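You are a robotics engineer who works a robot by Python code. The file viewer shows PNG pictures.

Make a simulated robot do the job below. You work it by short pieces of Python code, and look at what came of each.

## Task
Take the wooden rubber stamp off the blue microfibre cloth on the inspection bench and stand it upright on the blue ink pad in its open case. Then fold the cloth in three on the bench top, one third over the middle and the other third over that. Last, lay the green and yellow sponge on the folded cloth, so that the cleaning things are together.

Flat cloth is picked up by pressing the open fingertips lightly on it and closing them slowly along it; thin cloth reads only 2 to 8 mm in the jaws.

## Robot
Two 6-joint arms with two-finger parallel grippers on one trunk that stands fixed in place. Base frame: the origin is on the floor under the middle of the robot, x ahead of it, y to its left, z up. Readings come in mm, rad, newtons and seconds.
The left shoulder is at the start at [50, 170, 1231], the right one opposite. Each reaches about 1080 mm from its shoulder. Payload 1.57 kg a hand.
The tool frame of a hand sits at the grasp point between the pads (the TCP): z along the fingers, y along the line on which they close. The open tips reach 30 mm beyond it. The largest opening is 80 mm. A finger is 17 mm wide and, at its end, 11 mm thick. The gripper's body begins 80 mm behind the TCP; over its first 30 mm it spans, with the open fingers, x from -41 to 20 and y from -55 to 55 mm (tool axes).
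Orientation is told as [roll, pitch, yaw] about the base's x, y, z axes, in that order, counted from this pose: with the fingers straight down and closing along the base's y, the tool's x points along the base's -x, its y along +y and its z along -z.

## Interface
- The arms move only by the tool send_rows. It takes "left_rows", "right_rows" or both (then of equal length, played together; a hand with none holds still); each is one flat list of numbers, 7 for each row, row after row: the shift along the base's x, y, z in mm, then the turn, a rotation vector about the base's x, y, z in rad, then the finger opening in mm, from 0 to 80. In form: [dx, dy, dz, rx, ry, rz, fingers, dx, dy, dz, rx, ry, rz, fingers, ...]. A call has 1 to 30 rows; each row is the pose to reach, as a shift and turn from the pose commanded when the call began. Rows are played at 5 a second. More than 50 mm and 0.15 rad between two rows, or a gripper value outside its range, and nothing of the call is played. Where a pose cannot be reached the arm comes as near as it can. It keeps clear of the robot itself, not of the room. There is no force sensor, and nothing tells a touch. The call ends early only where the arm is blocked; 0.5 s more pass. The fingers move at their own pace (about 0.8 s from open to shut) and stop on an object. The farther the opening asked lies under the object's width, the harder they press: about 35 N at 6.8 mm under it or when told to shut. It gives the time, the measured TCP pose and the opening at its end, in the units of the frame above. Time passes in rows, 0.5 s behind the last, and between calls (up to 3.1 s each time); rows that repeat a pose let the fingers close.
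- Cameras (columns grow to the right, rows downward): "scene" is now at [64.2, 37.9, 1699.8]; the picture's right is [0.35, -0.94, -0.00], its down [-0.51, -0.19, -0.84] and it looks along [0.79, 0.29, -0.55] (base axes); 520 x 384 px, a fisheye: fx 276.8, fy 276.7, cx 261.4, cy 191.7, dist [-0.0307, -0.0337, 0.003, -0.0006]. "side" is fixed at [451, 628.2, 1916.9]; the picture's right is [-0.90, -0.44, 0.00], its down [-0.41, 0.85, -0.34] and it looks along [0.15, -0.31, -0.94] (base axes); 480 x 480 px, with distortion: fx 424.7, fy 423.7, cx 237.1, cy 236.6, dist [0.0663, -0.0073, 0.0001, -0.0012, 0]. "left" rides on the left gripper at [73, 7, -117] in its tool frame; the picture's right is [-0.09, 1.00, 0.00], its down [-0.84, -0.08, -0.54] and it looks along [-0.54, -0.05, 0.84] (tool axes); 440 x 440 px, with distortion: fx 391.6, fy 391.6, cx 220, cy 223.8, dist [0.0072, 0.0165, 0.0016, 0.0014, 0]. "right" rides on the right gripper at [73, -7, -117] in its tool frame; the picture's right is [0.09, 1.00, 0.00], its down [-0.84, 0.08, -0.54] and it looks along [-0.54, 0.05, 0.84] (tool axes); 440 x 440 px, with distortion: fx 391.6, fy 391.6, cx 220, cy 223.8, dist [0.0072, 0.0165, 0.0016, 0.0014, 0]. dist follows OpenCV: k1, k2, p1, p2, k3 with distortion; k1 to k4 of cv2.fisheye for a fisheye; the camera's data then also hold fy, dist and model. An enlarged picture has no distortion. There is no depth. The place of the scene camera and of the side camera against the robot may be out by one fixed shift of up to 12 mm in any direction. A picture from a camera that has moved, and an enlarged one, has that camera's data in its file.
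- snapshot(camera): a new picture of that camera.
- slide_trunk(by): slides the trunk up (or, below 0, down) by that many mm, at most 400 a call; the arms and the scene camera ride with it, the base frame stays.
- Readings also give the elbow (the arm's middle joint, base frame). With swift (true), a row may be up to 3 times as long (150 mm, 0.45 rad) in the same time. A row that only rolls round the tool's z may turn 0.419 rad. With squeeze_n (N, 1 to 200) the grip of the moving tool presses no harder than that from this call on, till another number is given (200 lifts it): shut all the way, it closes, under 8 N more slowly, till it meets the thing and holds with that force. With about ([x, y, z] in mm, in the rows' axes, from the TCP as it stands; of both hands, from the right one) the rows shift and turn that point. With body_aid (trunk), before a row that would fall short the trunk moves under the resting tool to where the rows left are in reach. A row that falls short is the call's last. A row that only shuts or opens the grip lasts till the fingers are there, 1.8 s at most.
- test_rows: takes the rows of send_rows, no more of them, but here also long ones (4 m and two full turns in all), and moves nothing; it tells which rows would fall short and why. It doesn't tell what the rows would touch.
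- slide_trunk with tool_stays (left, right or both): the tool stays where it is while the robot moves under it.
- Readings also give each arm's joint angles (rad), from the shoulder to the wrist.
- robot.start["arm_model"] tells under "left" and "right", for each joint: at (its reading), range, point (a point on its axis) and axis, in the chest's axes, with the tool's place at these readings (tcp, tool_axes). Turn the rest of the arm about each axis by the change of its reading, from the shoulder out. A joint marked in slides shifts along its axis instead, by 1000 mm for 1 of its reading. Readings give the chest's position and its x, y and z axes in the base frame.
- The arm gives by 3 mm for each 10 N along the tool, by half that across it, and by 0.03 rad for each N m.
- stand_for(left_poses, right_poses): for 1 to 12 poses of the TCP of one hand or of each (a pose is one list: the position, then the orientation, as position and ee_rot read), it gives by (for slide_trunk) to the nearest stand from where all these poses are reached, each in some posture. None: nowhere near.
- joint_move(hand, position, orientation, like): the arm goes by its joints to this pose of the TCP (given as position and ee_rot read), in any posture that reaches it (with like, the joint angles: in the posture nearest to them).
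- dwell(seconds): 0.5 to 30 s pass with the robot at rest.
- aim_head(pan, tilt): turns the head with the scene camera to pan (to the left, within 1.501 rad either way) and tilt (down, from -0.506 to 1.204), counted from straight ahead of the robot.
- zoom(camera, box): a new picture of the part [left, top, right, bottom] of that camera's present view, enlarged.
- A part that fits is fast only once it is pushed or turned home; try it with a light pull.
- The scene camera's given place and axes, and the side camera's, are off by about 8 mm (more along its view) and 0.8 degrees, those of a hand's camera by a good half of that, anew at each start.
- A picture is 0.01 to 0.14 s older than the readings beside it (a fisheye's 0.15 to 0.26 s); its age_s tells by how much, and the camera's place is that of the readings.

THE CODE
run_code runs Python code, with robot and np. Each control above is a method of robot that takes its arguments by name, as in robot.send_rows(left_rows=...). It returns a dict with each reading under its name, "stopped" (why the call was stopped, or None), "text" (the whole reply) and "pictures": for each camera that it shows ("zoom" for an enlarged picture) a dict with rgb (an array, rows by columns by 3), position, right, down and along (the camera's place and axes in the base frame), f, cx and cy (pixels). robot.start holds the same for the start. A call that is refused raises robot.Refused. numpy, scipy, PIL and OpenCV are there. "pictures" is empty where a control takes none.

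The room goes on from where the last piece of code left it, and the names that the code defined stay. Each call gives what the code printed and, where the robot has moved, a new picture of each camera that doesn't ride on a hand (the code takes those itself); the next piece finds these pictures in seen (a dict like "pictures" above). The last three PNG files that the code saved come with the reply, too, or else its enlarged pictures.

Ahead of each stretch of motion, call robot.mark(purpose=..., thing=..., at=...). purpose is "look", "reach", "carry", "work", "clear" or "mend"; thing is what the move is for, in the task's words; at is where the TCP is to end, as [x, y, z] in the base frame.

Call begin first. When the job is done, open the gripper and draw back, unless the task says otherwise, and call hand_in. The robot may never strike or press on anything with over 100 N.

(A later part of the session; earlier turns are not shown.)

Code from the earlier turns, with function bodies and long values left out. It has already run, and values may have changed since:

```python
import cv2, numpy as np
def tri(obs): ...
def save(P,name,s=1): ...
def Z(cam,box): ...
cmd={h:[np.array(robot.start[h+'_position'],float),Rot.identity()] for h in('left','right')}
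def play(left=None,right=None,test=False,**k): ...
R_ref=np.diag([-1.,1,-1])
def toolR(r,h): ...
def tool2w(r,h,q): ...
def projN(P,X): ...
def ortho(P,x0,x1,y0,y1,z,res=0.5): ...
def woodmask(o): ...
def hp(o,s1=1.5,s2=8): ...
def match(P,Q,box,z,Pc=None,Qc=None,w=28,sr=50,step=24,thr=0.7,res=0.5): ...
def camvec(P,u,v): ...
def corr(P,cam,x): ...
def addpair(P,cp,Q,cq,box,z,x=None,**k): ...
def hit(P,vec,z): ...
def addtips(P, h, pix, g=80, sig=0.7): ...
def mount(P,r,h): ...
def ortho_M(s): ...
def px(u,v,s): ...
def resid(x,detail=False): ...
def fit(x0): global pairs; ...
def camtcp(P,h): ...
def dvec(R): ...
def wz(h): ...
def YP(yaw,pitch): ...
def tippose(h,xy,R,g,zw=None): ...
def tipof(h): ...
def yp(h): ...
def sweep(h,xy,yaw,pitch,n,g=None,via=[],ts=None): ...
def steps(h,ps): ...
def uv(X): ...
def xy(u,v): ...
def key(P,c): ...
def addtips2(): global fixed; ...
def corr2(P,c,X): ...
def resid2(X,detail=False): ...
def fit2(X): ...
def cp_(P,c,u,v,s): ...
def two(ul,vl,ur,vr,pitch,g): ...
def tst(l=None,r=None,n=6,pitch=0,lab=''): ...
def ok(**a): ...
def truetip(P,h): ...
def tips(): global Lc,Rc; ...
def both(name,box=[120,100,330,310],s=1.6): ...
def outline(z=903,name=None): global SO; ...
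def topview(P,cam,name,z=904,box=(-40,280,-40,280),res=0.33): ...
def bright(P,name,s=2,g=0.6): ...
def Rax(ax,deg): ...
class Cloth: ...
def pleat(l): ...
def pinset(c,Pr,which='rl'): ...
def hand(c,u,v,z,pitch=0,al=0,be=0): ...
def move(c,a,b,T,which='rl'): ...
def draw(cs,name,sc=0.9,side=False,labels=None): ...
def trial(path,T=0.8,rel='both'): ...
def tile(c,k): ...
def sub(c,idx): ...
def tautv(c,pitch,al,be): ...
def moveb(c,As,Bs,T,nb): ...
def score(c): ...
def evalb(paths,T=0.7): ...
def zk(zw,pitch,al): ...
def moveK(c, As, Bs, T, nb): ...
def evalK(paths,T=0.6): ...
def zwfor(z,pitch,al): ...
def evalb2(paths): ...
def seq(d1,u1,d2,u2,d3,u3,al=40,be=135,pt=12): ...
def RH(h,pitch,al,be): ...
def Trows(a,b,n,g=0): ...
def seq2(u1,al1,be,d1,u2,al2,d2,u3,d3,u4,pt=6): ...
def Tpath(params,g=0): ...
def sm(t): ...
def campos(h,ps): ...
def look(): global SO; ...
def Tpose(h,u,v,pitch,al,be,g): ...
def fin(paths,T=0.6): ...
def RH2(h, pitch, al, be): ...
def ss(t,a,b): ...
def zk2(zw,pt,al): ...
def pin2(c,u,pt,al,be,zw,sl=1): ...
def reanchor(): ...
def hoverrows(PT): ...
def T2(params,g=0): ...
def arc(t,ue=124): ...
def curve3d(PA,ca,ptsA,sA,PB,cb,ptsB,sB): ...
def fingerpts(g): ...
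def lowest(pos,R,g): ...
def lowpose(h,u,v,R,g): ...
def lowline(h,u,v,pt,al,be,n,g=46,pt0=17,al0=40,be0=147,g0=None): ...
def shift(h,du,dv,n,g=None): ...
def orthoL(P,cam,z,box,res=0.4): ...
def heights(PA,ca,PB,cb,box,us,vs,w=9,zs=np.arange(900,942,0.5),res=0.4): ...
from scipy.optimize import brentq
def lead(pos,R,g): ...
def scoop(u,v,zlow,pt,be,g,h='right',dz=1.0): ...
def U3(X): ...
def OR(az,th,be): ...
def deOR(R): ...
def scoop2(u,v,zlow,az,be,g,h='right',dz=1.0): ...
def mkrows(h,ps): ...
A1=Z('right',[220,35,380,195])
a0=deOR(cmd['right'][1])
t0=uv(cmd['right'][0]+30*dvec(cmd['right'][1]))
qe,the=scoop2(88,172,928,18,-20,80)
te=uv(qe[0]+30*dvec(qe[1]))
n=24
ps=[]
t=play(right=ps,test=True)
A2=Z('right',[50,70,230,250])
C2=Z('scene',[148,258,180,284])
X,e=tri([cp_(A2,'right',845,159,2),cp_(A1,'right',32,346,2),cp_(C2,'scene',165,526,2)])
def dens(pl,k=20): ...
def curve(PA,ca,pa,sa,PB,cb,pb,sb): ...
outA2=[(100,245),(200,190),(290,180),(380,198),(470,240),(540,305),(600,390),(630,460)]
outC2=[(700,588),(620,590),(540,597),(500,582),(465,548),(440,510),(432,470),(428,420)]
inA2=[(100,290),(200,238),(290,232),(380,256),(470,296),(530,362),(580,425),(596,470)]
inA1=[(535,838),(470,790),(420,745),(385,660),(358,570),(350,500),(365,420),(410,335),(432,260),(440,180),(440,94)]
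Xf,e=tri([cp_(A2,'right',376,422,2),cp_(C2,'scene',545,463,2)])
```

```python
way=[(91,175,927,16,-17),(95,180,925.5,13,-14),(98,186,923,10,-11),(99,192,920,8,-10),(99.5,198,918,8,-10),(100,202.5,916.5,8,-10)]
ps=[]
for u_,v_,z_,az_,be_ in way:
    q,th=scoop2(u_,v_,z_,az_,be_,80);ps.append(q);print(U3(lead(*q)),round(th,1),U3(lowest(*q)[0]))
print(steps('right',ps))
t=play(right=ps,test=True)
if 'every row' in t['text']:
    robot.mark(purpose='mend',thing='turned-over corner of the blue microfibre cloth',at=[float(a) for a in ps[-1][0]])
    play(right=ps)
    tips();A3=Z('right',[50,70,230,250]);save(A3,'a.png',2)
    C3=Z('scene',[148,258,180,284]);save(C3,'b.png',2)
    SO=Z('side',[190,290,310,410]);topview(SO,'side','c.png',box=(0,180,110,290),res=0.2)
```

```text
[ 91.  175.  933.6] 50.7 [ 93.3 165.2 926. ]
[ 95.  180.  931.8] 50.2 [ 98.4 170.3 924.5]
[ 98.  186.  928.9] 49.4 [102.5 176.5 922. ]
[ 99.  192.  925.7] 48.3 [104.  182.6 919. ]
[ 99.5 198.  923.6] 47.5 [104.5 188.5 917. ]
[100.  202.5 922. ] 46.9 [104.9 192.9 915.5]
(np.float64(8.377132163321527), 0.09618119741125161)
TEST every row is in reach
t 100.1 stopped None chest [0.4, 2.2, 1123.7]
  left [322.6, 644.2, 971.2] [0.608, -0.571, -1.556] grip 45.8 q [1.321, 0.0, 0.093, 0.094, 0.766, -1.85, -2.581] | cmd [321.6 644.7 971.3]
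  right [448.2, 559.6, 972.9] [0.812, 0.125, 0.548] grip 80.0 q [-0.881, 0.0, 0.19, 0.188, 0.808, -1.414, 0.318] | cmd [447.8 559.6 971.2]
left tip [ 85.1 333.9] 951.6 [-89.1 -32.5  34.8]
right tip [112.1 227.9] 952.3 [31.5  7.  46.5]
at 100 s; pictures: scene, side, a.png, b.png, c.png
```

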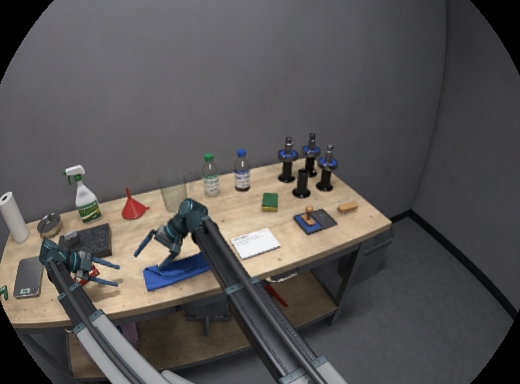

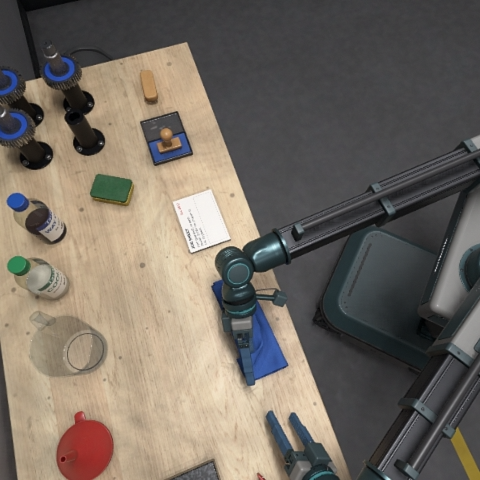

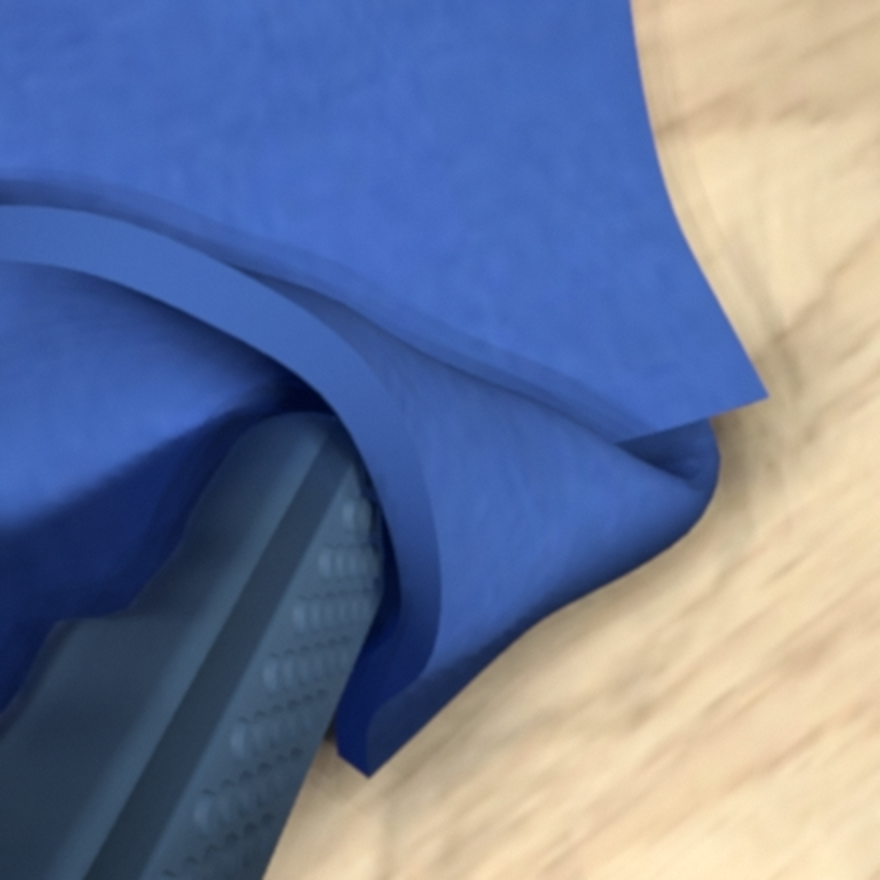

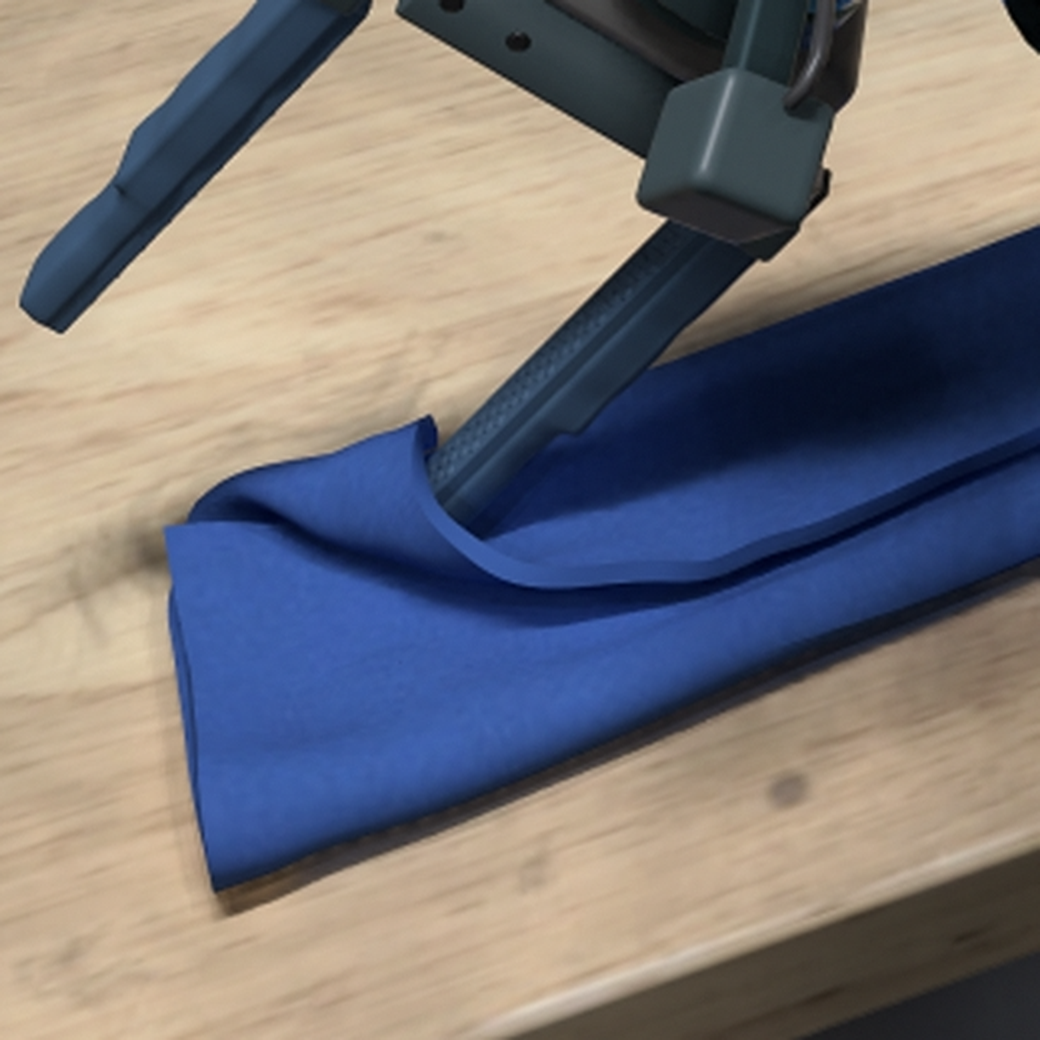

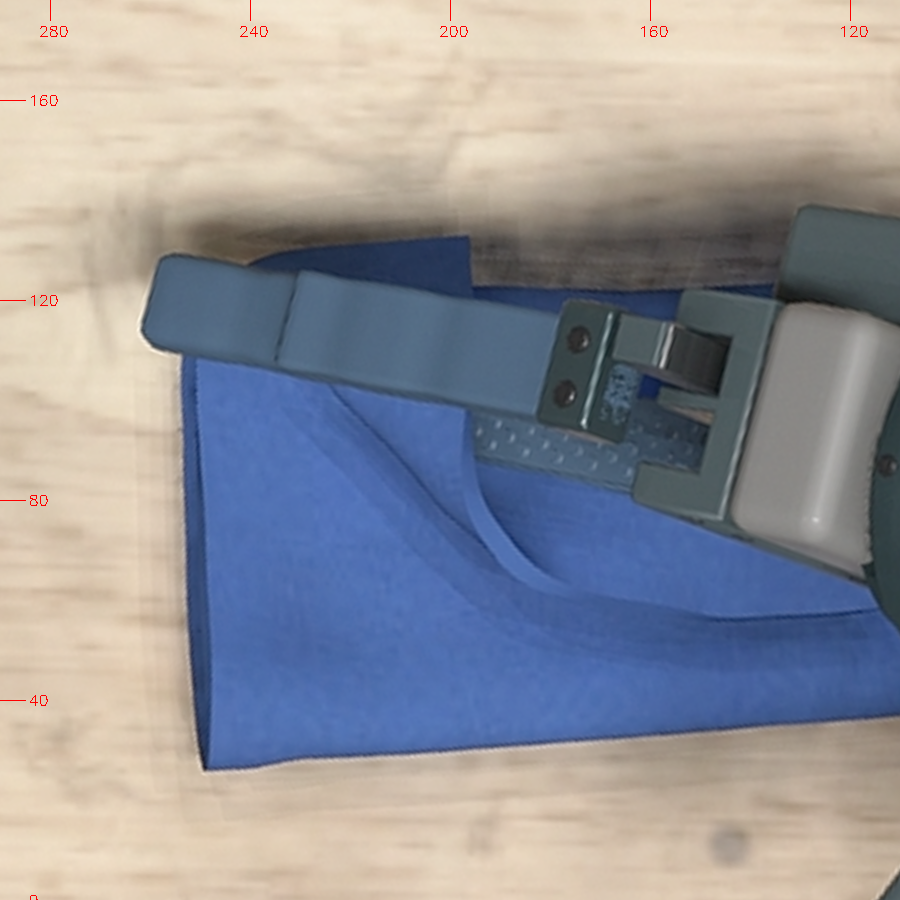

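```python
way=[(99.5,203,913.5,8,-10),(99.5,206,911.5,8,-10),(100,209,910.5,8,-10)]
ps=[]
for u_,v_,z_,az_,be_ in way:
    q,th=scoop2(u_,v_,z_,az_,be_,80);ps.append(q);print(U3(lead(*q)),round(th,1),U3(lowest(*q)[0]))
print(steps('right',ps))
def look3(box=(0,180,110,290)):
    global A3,C3,SO
    tips();A3=Z('right',[50,70,270,290]);save(A3,'a.png',2)
    C3=Z('scene',[140,252,184,292]);save(C3,'b.png',2)
    SO=Z('side',[190,290,310,410]);topview(SO,'side','c.png',box=box,res=0.2)
play(right=ps)
look3()
```

```text
[ 99.5 203.  918.8] 45.7 [104.4 193.3 912.5]
[ 99.5 206.  916.7] 44.9 [104.4 196.2 910.5]
[100.  209.  915.6] 44.5 [104.9 199.2 909.5]
(np.float64(4.305316750816938), 0.020723633040947757)
t 101.2 stopped None chest [0.3, 2.0, 1123.7]
  left [322.6, 643.3, 970.4] [0.608, -0.571, -1.556] grip 45.8 q [1.321, 0.0, 0.093, 0.094, 0.766, -1.85, -2.581] | cmd [321.6 644.7 971.3]
  right [441.8, 566.0, 965.9] [0.768, 0.115, 0.546] grip 79.9 q [-0.901, 0.0, 0.192, 0.19, 0.763, -1.405, 0.337] | cmd [441.9 565.7 964.6]
left tip [ 85.  333.9] 951.8 [-89.1 -32.5  34.8]
right tip [111.6 235.6] 944.0 [31.2  6.7 44. ]
at 101 s; pictures: scene, side, a.png, b.png, c.png
```

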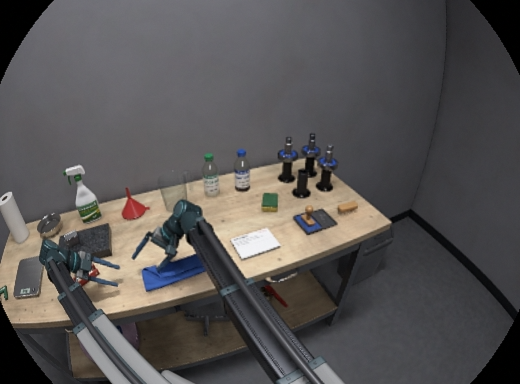

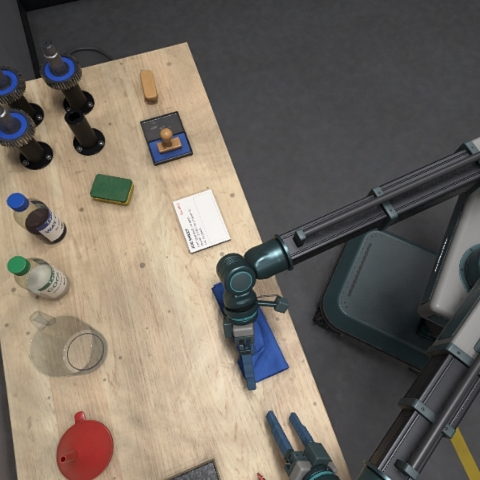

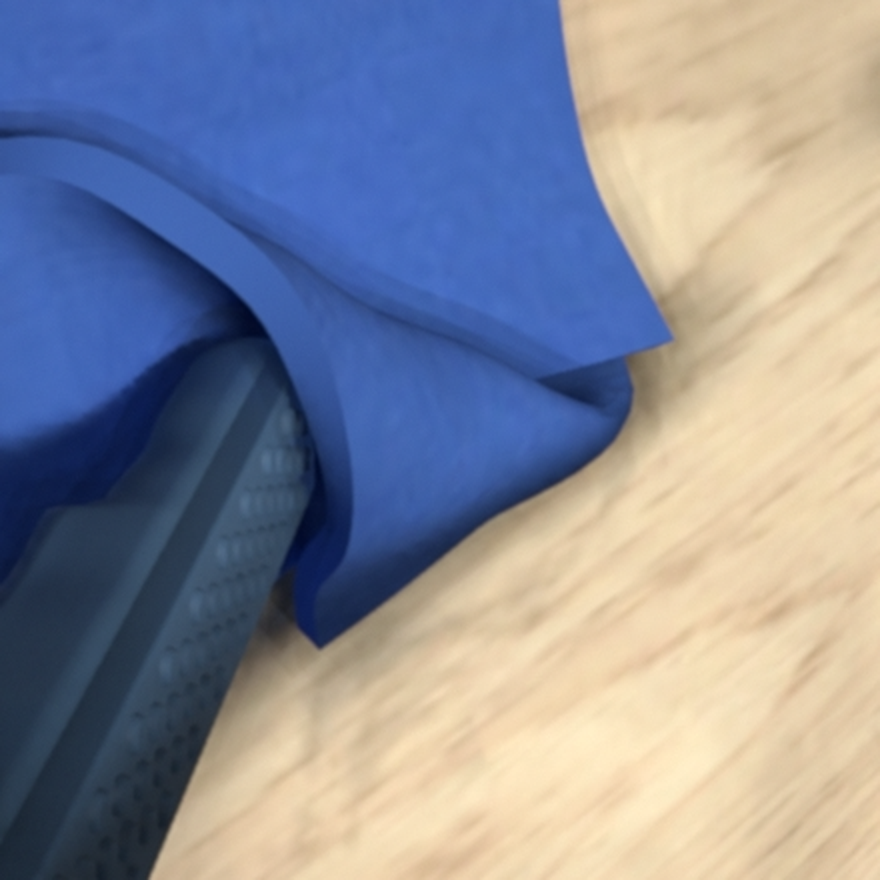

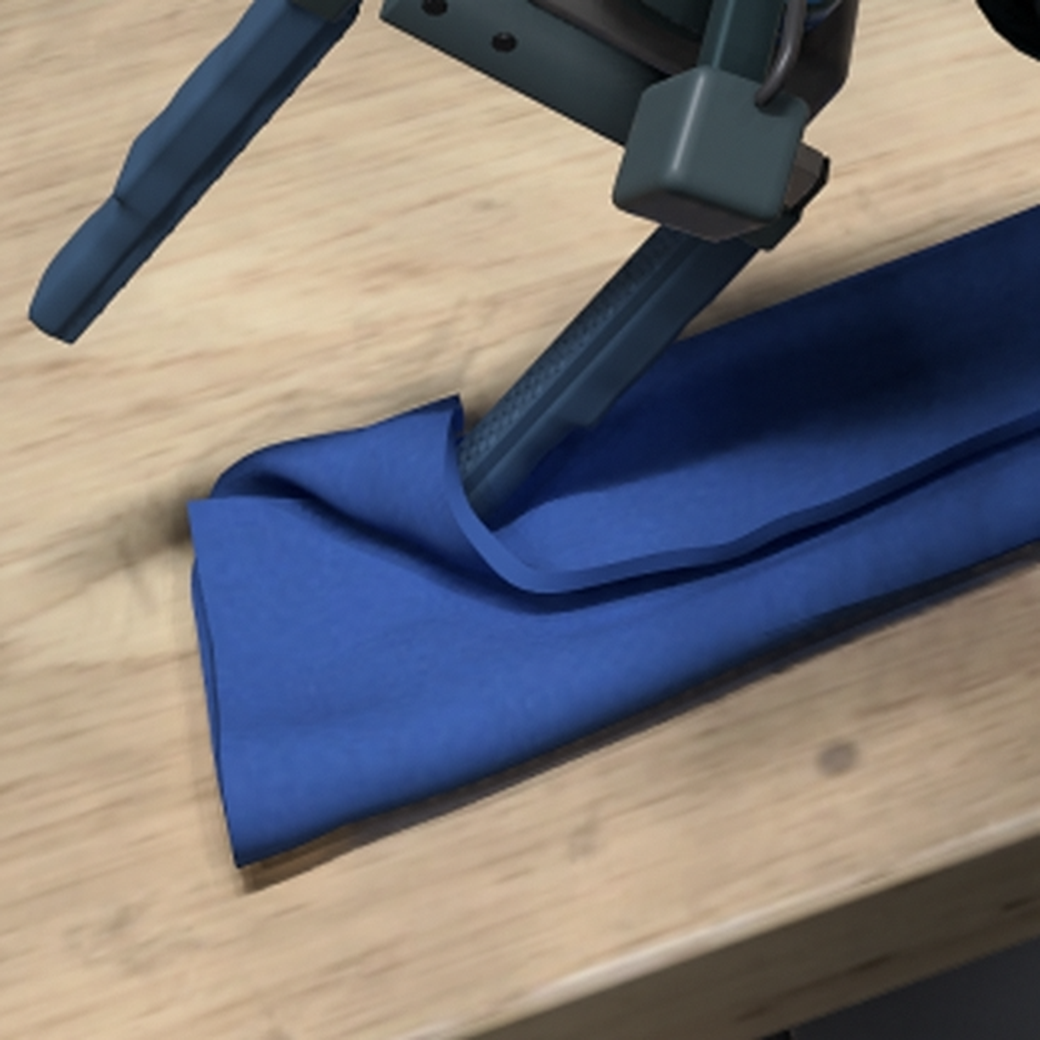

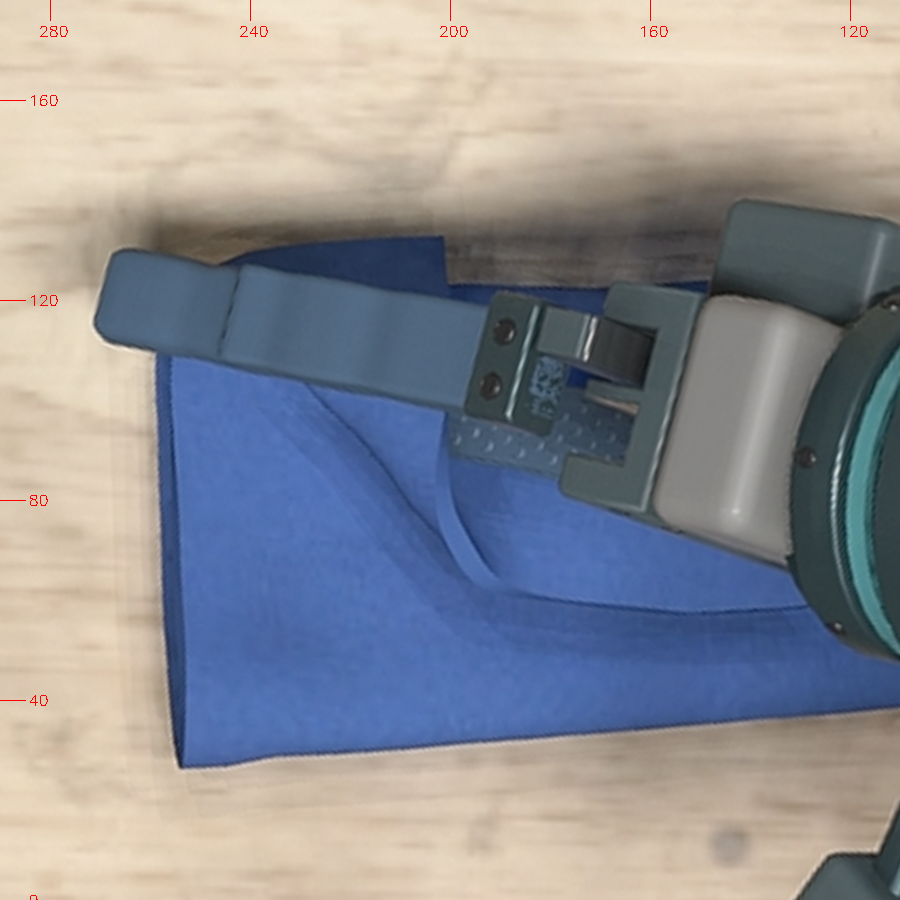

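```python
def scoop3(u,v,zl,az,be,g,h='right'):
    f=lambda th:lead(*tippose(h,xy(u,v),OR(az,th,be),g))[2]-zl
    th=brentq(f,15,80);ps=tippose(h,xy(u,v),OR(az,th,be),g);ps[0][:2]+=xy(u,v)-lead(*ps)[:2]
    return ps,th
L0=U3(lead(*cmd['right'],80));print(L0)
ps=[]
for g_,dl in [(72,4),(64,7),(56,9),(47,10),(38,11),(29,11.5),(20,12),(12,12),(5,12),(3,12),(3,12)]:
    L=L0+dl*np.array([0.2,0.5,0.82])
    q,th=scoop3(*L,8,-10,g_);q=(q[0],q[1],g_ if g_>3 else 0);ps.append(q);print(L.round(1),round(th,1),q[0])
print(steps('right',ps))
t=play(right=ps,test=True)
if 'every row' in t['text']:
    robot.mark(purpose='mend',thing='turned-over corner of the blue microfibre cloth',at=[float(a) for a in ps[-1][0]])
    play(right=ps)
    look3()
```

```text
[100.  209.  915.6]
[100.8 211.  918.9] 44.7 [442.3 564.9 965.1]
[101.4 212.5 921.3] 44.6 [442.7 563.8 964.8]
[101.8 213.5 923. ] 44.2 [443.3 562.4 963.7]
[102.  214.  923.8] 43.3 [444.1 560.4 961.5]
[102.2 214.5 924.6] 42.5 [444.9 558.2 959.4]
[102.3 214.8 925. ] 41.6 [445.9 555.8 956.9]
[102.4 215.  925.4] 40.7 [447.  553.4 954.6]
[102.4 215.  925.4] 39.7 [448.  550.9 952.3]
[102.4 215.  925.4] 38.9 [448.9 548.8 950.3]
[102.4 215.  925.4] 38.7 [449.2 548.1 949.8]
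[102.4 215.  925.4] 38.7 [449.2 548.1 949.8]
(np.float64(3.5547364984898517), 0.01648337235625561)
TEST every row is in reach
t 103.5 stopped None chest [0.4, 2.3, 1123.7]
  left [322.7, 643.4, 970.1] [0.608, -0.571, -1.556] grip 45.8 q [1.321, 0.0, 0.093, 0.094, 0.766, -1.85, -2.581] | cmd [321.6 644.7 971.3]
  right [450.5, 549.6, 951.8] [0.667, 0.108, 0.533] grip 3.7 q [-0.899, 0.0, 0.19, 0.188, 0.661, -1.426, 0.354] | cmd [449.2 548.1 949.8]
left tip [ 85.2 333.9] 951.5 [-89.1 -32.5  34.8]
right tip [104.  215.6] 928.0 [30.5  6.2 38.2]
at 104 s; pictures: scene, side, a.png, b.png, c.png
```

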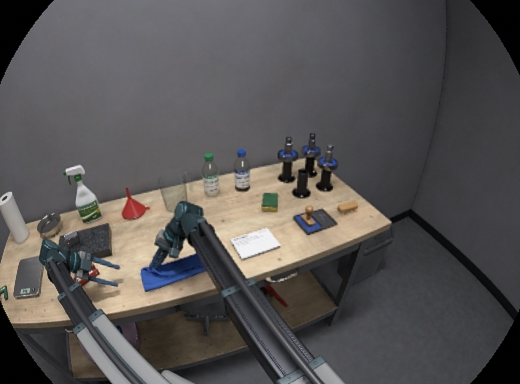

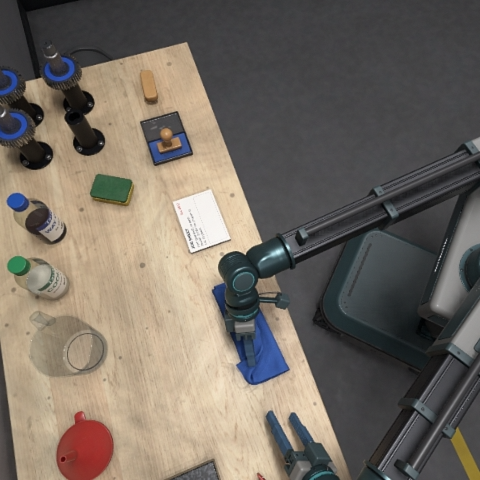

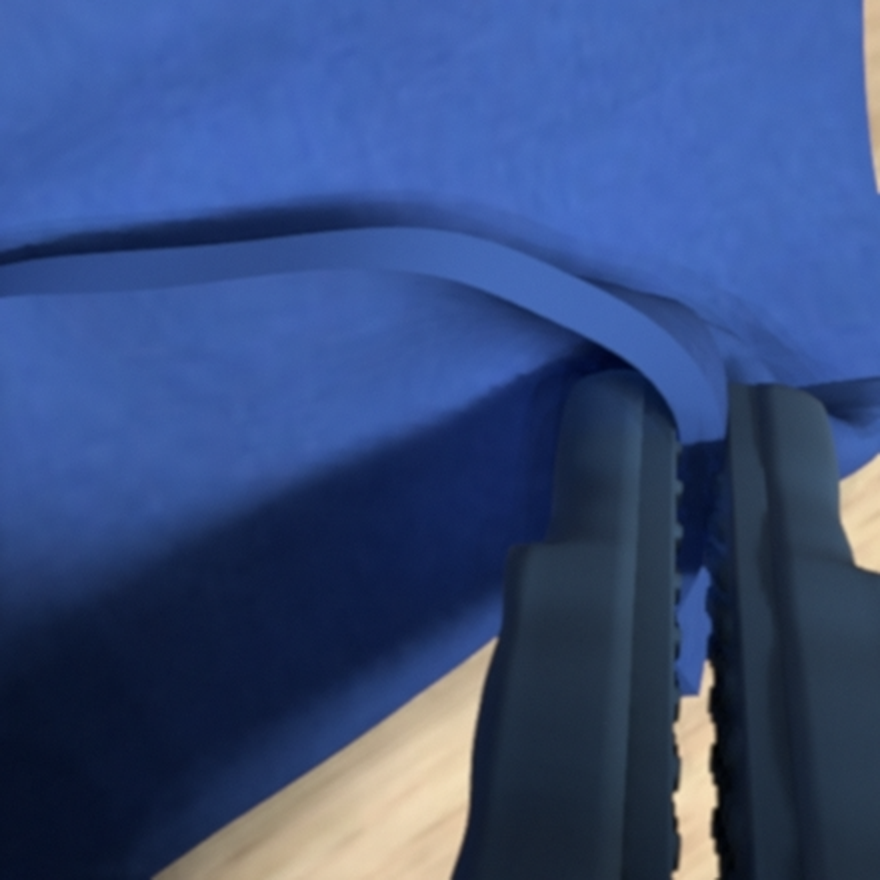

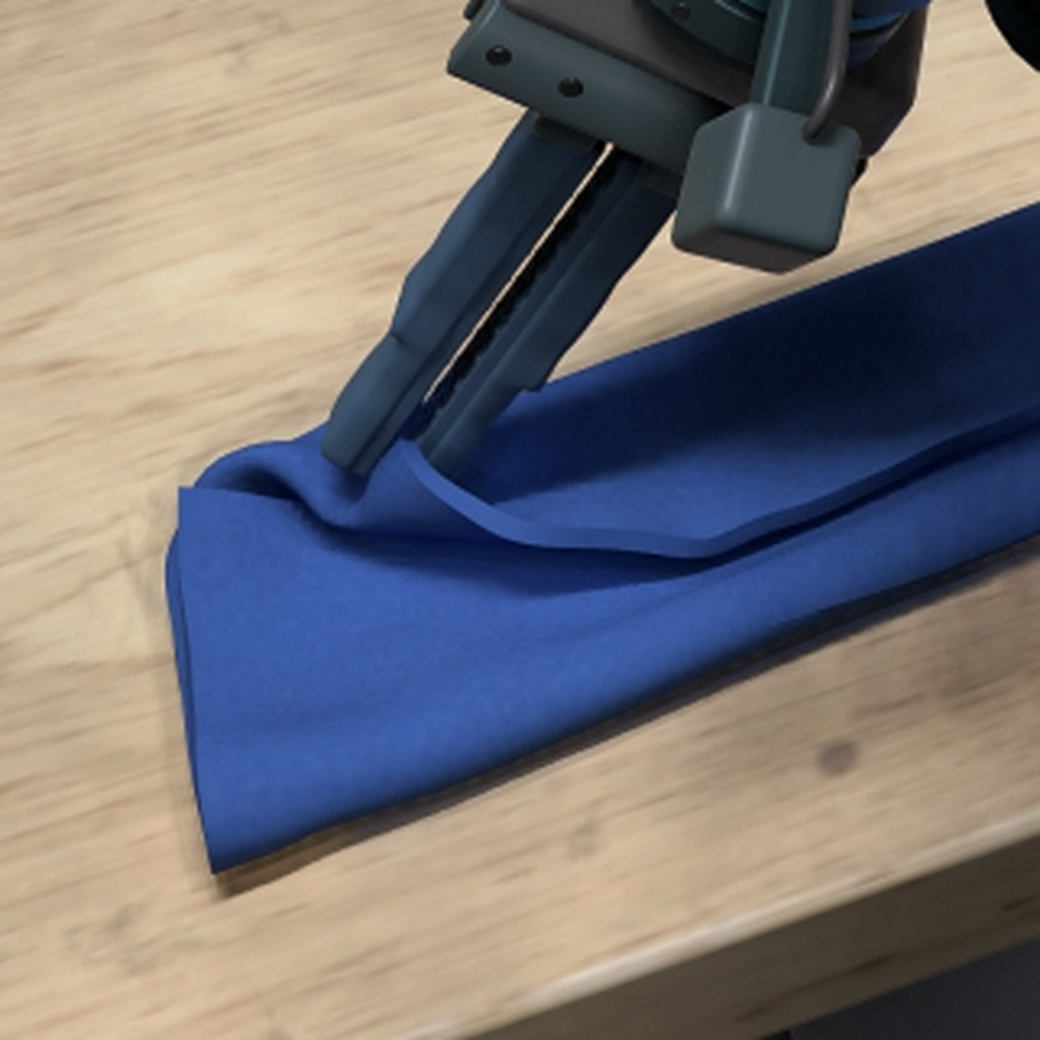

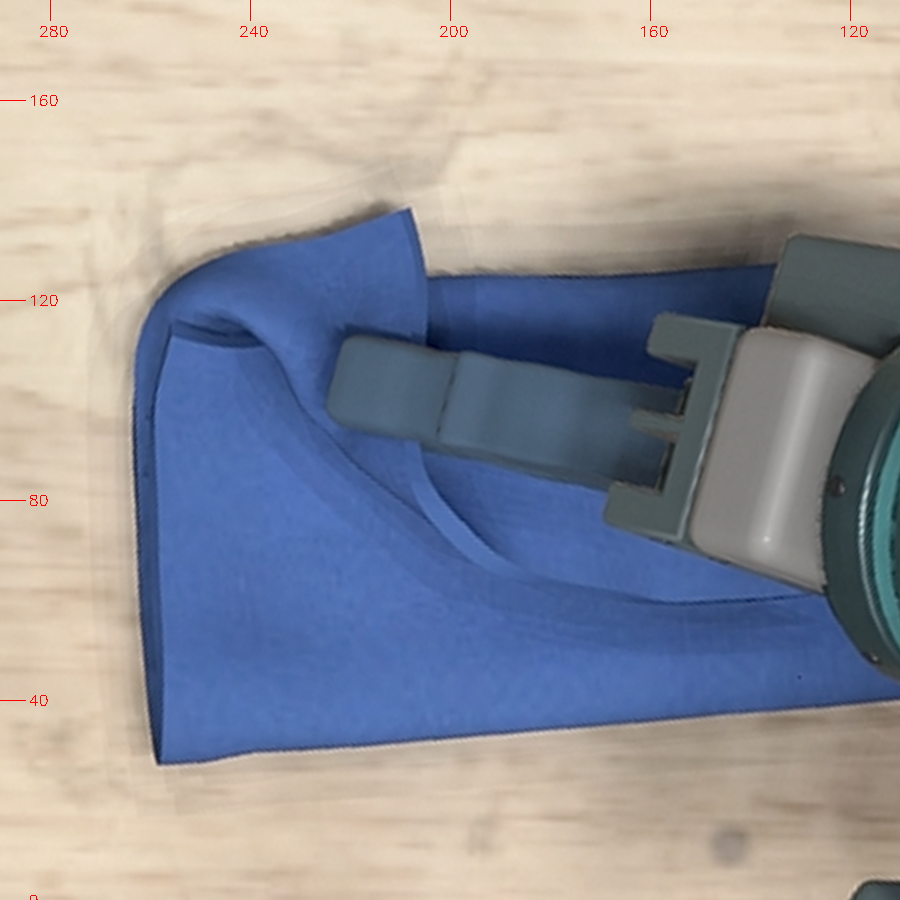

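```python
def tp3(u,v,z,az,be,g,h='right'):
    th=np.degrees(np.arccos((wz(h)-z)/250));return tippose(h,xy(u,v),OR(az,th,be),g)
T0=U3(cmd['right'][0]+30*dvec(cmd['right'][1]));print(T0)
n=22;ps=[]
for i in range(1,n+1):
    r_=np.interp(i,[0,1,2,20,21,22],[0,0.02,0.06,0.94,0.98,1])
    su=r_*r_*(3-2*r_)*0.5+0.5*r_
    T=np.array([T0[0]+(70-T0[0])*su,T0[1]+(222.5-T0[1])*r_**2,T0[2]-1*r_+10*np.sin(np.pi*r_**0.8)])
    q=tp3(*T,8+72*r_,-10+175*r_,0);ps.append(q)
    M=q[1].as_matrix()@R_ref;tip=q[0]+30*M[:,2];co=U3(tip-13*M[:,2]-40*M[:,0])
    cam=q[0]+M@np.array([73,-7,-117])
    if i%2==0:print(i,T.round(0),'corner',co,'to apex',np.linalg.norm(co-[117,261,911]).round(0),'tip-fold',np.hypot(T[0]-121,T[2]-911).round(0),'low',lowest(q[0],q[1],4)[0][2].round(1),'cam z',cam[2].round(0))
print(steps('right',ps))
t=play(right=ps,test=True)
```

```text
[102.8 216.1 926.4]
2 [102. 216. 930.] corner [139.  199.7 939.8] to apex 71.0 tip-fold 27.0 low 923.7 cam z 1038.0
4 [ 99. 216. 933.] corner [135.3 204.2 950.6] to apex 72.0 tip-fold 31.0 low 925.5 cam z 1025.0
6 [ 96. 217. 935.] corner [129.1 209.4 959.7] to apex 72.0 tip-fold 35.0 low 927.0 cam z 1013.0
8 [ 92. 217. 936.] corner [121.  215.5 966.6] to apex 72.0 tip-fold 38.0 low 928.3 cam z 1004.0
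10 [ 88. 217. 936.] corner [111.7 222.5 970.6] to apex 71.0 tip-fold 41.0 low 929.0 cam z 998.0
12 [ 84. 218. 935.] corner [101.8 230.2 971.5] to apex 70.0 tip-fold 44.0 low 929.5 cam z 996.0
14 [ 80. 219. 934.] corner [ 92.  238.2 969.2] to apex 67.0 tip-fold 46.0 low 927.4 cam z 998.0
16 [ 77. 220. 932.] corner [ 82.9 245.8 964.2] to apex 65.0 tip-fold 49.0 low 924.7 cam z 1005.0
18 [ 74. 221. 929.] corner [ 74.6 252.6 956.8] to apex 63.0 tip-fold 51.0 low 922.1 cam z 1014.0
20 [ 71. 222. 927.] corner [ 67.3 258.  947.9] to apex 62.0 tip-fold 52.0 low 919.8 cam z 1026.0
22 [ 70. 222. 925.] corner [ 63.3 260.6 942. ] to apex 62.0 tip-fold 53.0 low 918.8 cam z 1033.0
(np.float64(3.1205984067210895), 0.11158314002077636)
TEST every row is in reach
at 104 s; pictures: scene, side
```

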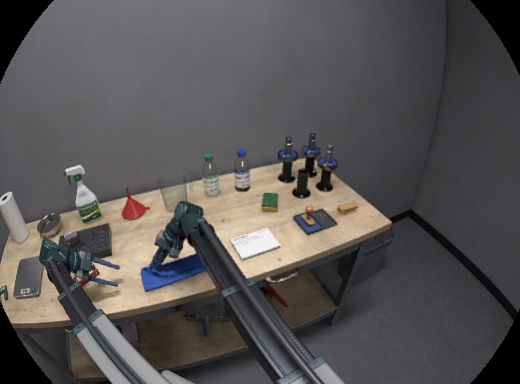

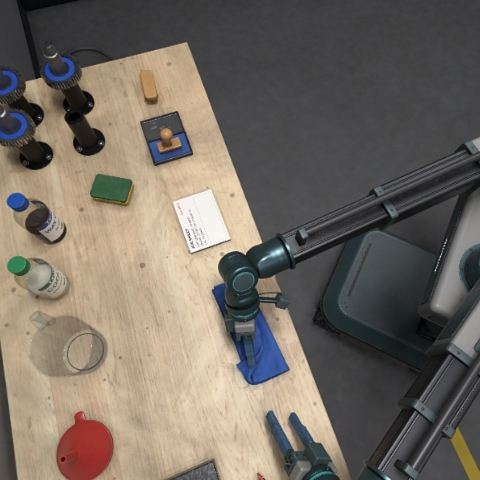

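```python
robot.mark(purpose='mend',thing='turned-over corner of the blue microfibre cloth',at=[float(a) for a in ps[-1][0]])
play(right=ps)
tips();both('a.png',[0,0,440,440],2)
save(Z('scene',[130,215,250,325]),'b.png',2)
SO=Z('side',[150,230,350,430]);topview(SO,'side','c.png',box=(-40,240,-20,300))
```

```text
t 108.2 stopped None chest [0.1, 2.2, 1123.7]
  left [322.1, 643.1, 970.3] [0.608, -0.571, -1.556] grip 45.8 q [1.321, 0.0, 0.093, 0.094, 0.766, -1.85, -2.581] | cmd [321.6 644.7 971.3]
  right [397.9, 528.2, 950.0] [-0.646, -0.163, 2.346] grip 3.4 q [-1.131, 0.0, 0.122, 0.122, -0.112, -0.915, -1.122] | cmd [400.  528.  948.9]
left tip [ 83.8 335.1] 950.9 [-89.1 -32.6  34.7]
right tip [ 70.1 223.9] 925.3 [134.3  -9.3 -37. ]
at 108 s; pictures: scene, side, a.png, b.png, c.png
```

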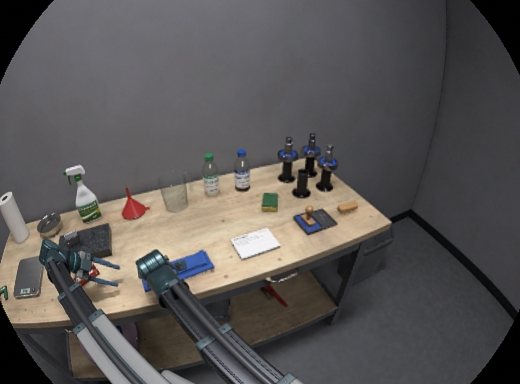

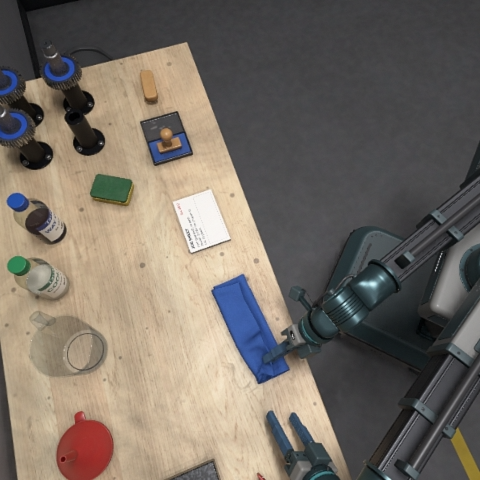

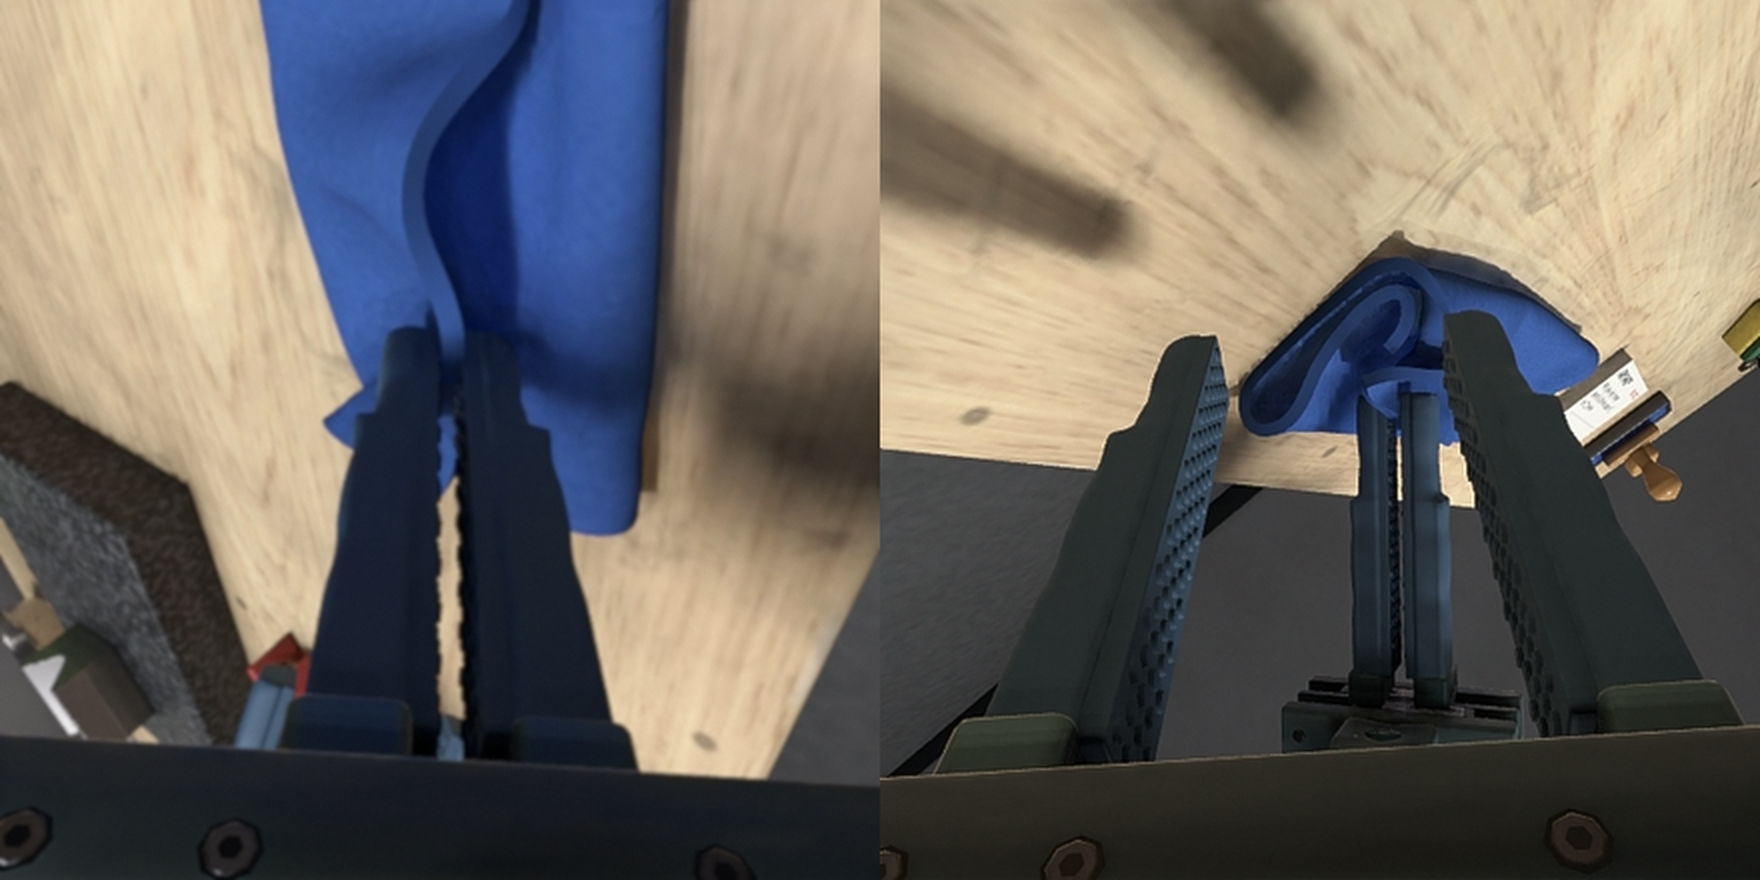

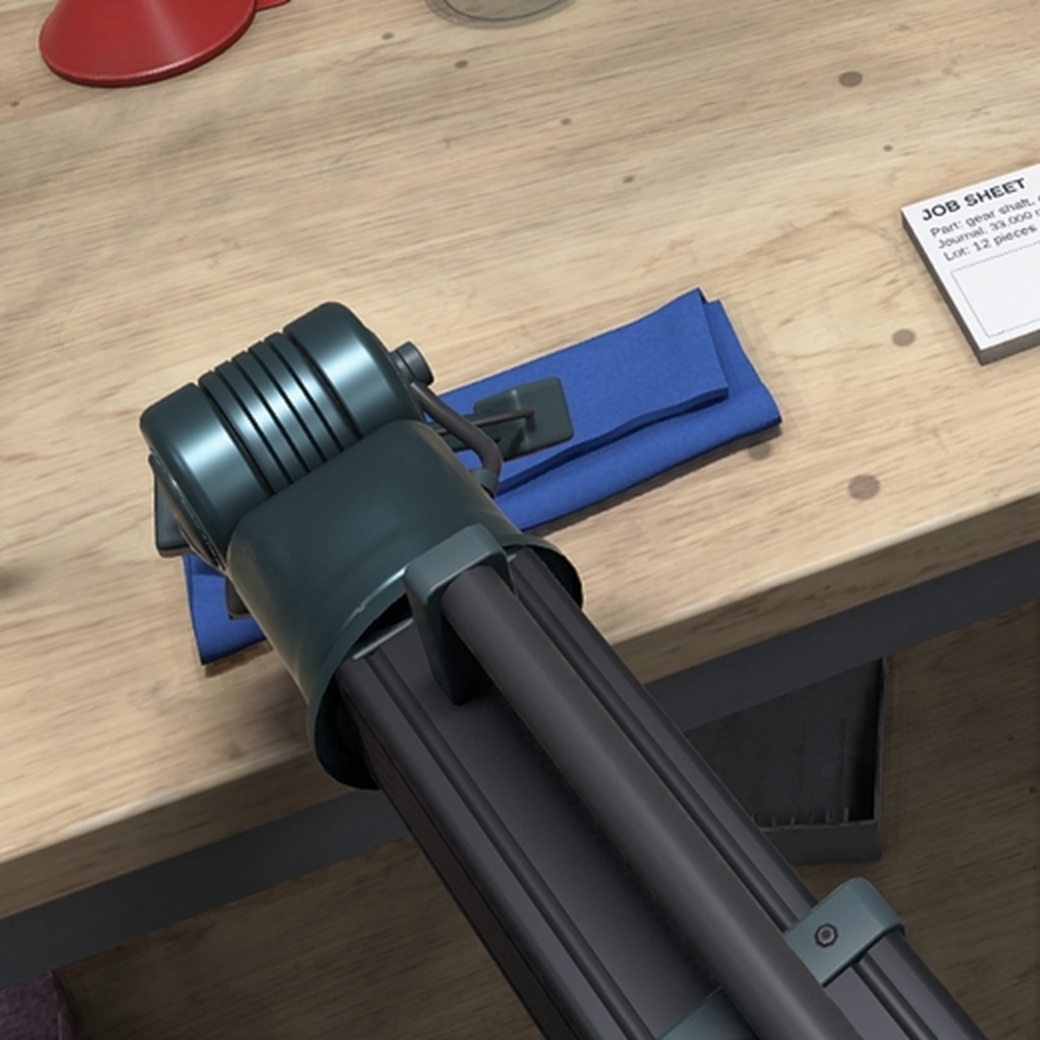

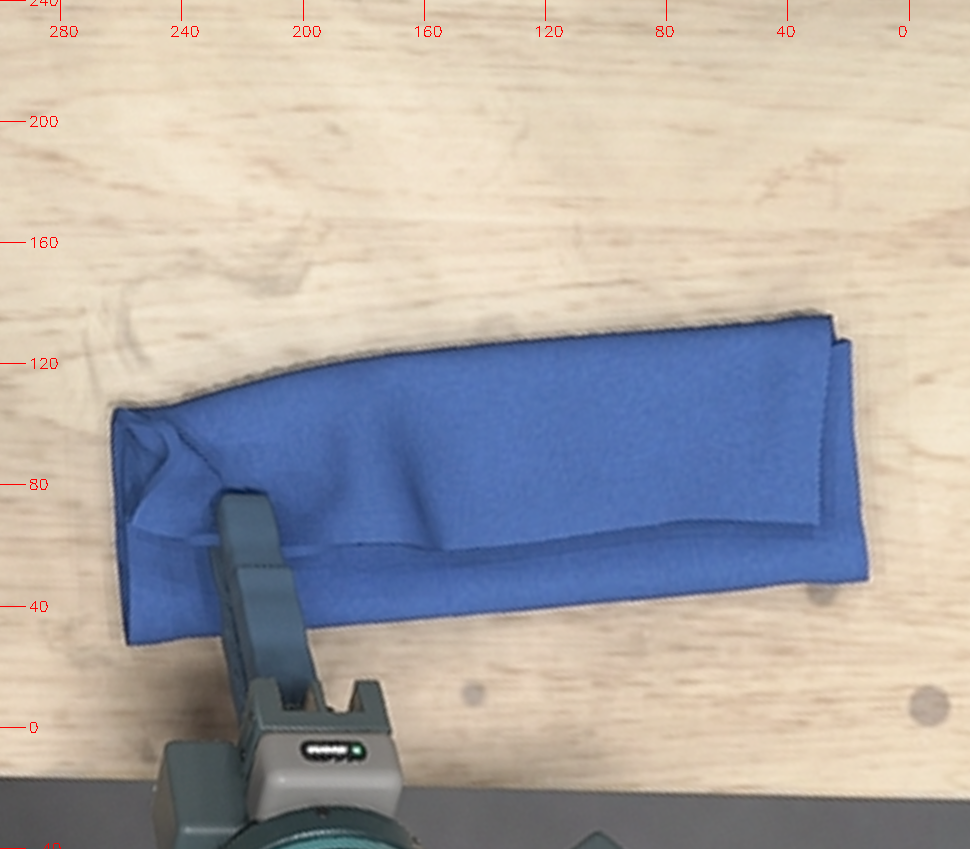

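```python
B=Z('left',[165,95,345,275]);save(B,'a.png',2)
S=Z('side',[230,330,310,410]);topview(S,'side','b.png',box=(10,140,160,290),res=0.14)
A=Z('right',[120,100,340,320]);save(A,'c.png',2)
```

```text
at 108 s; pictures: a.png, b.png, c.png
```

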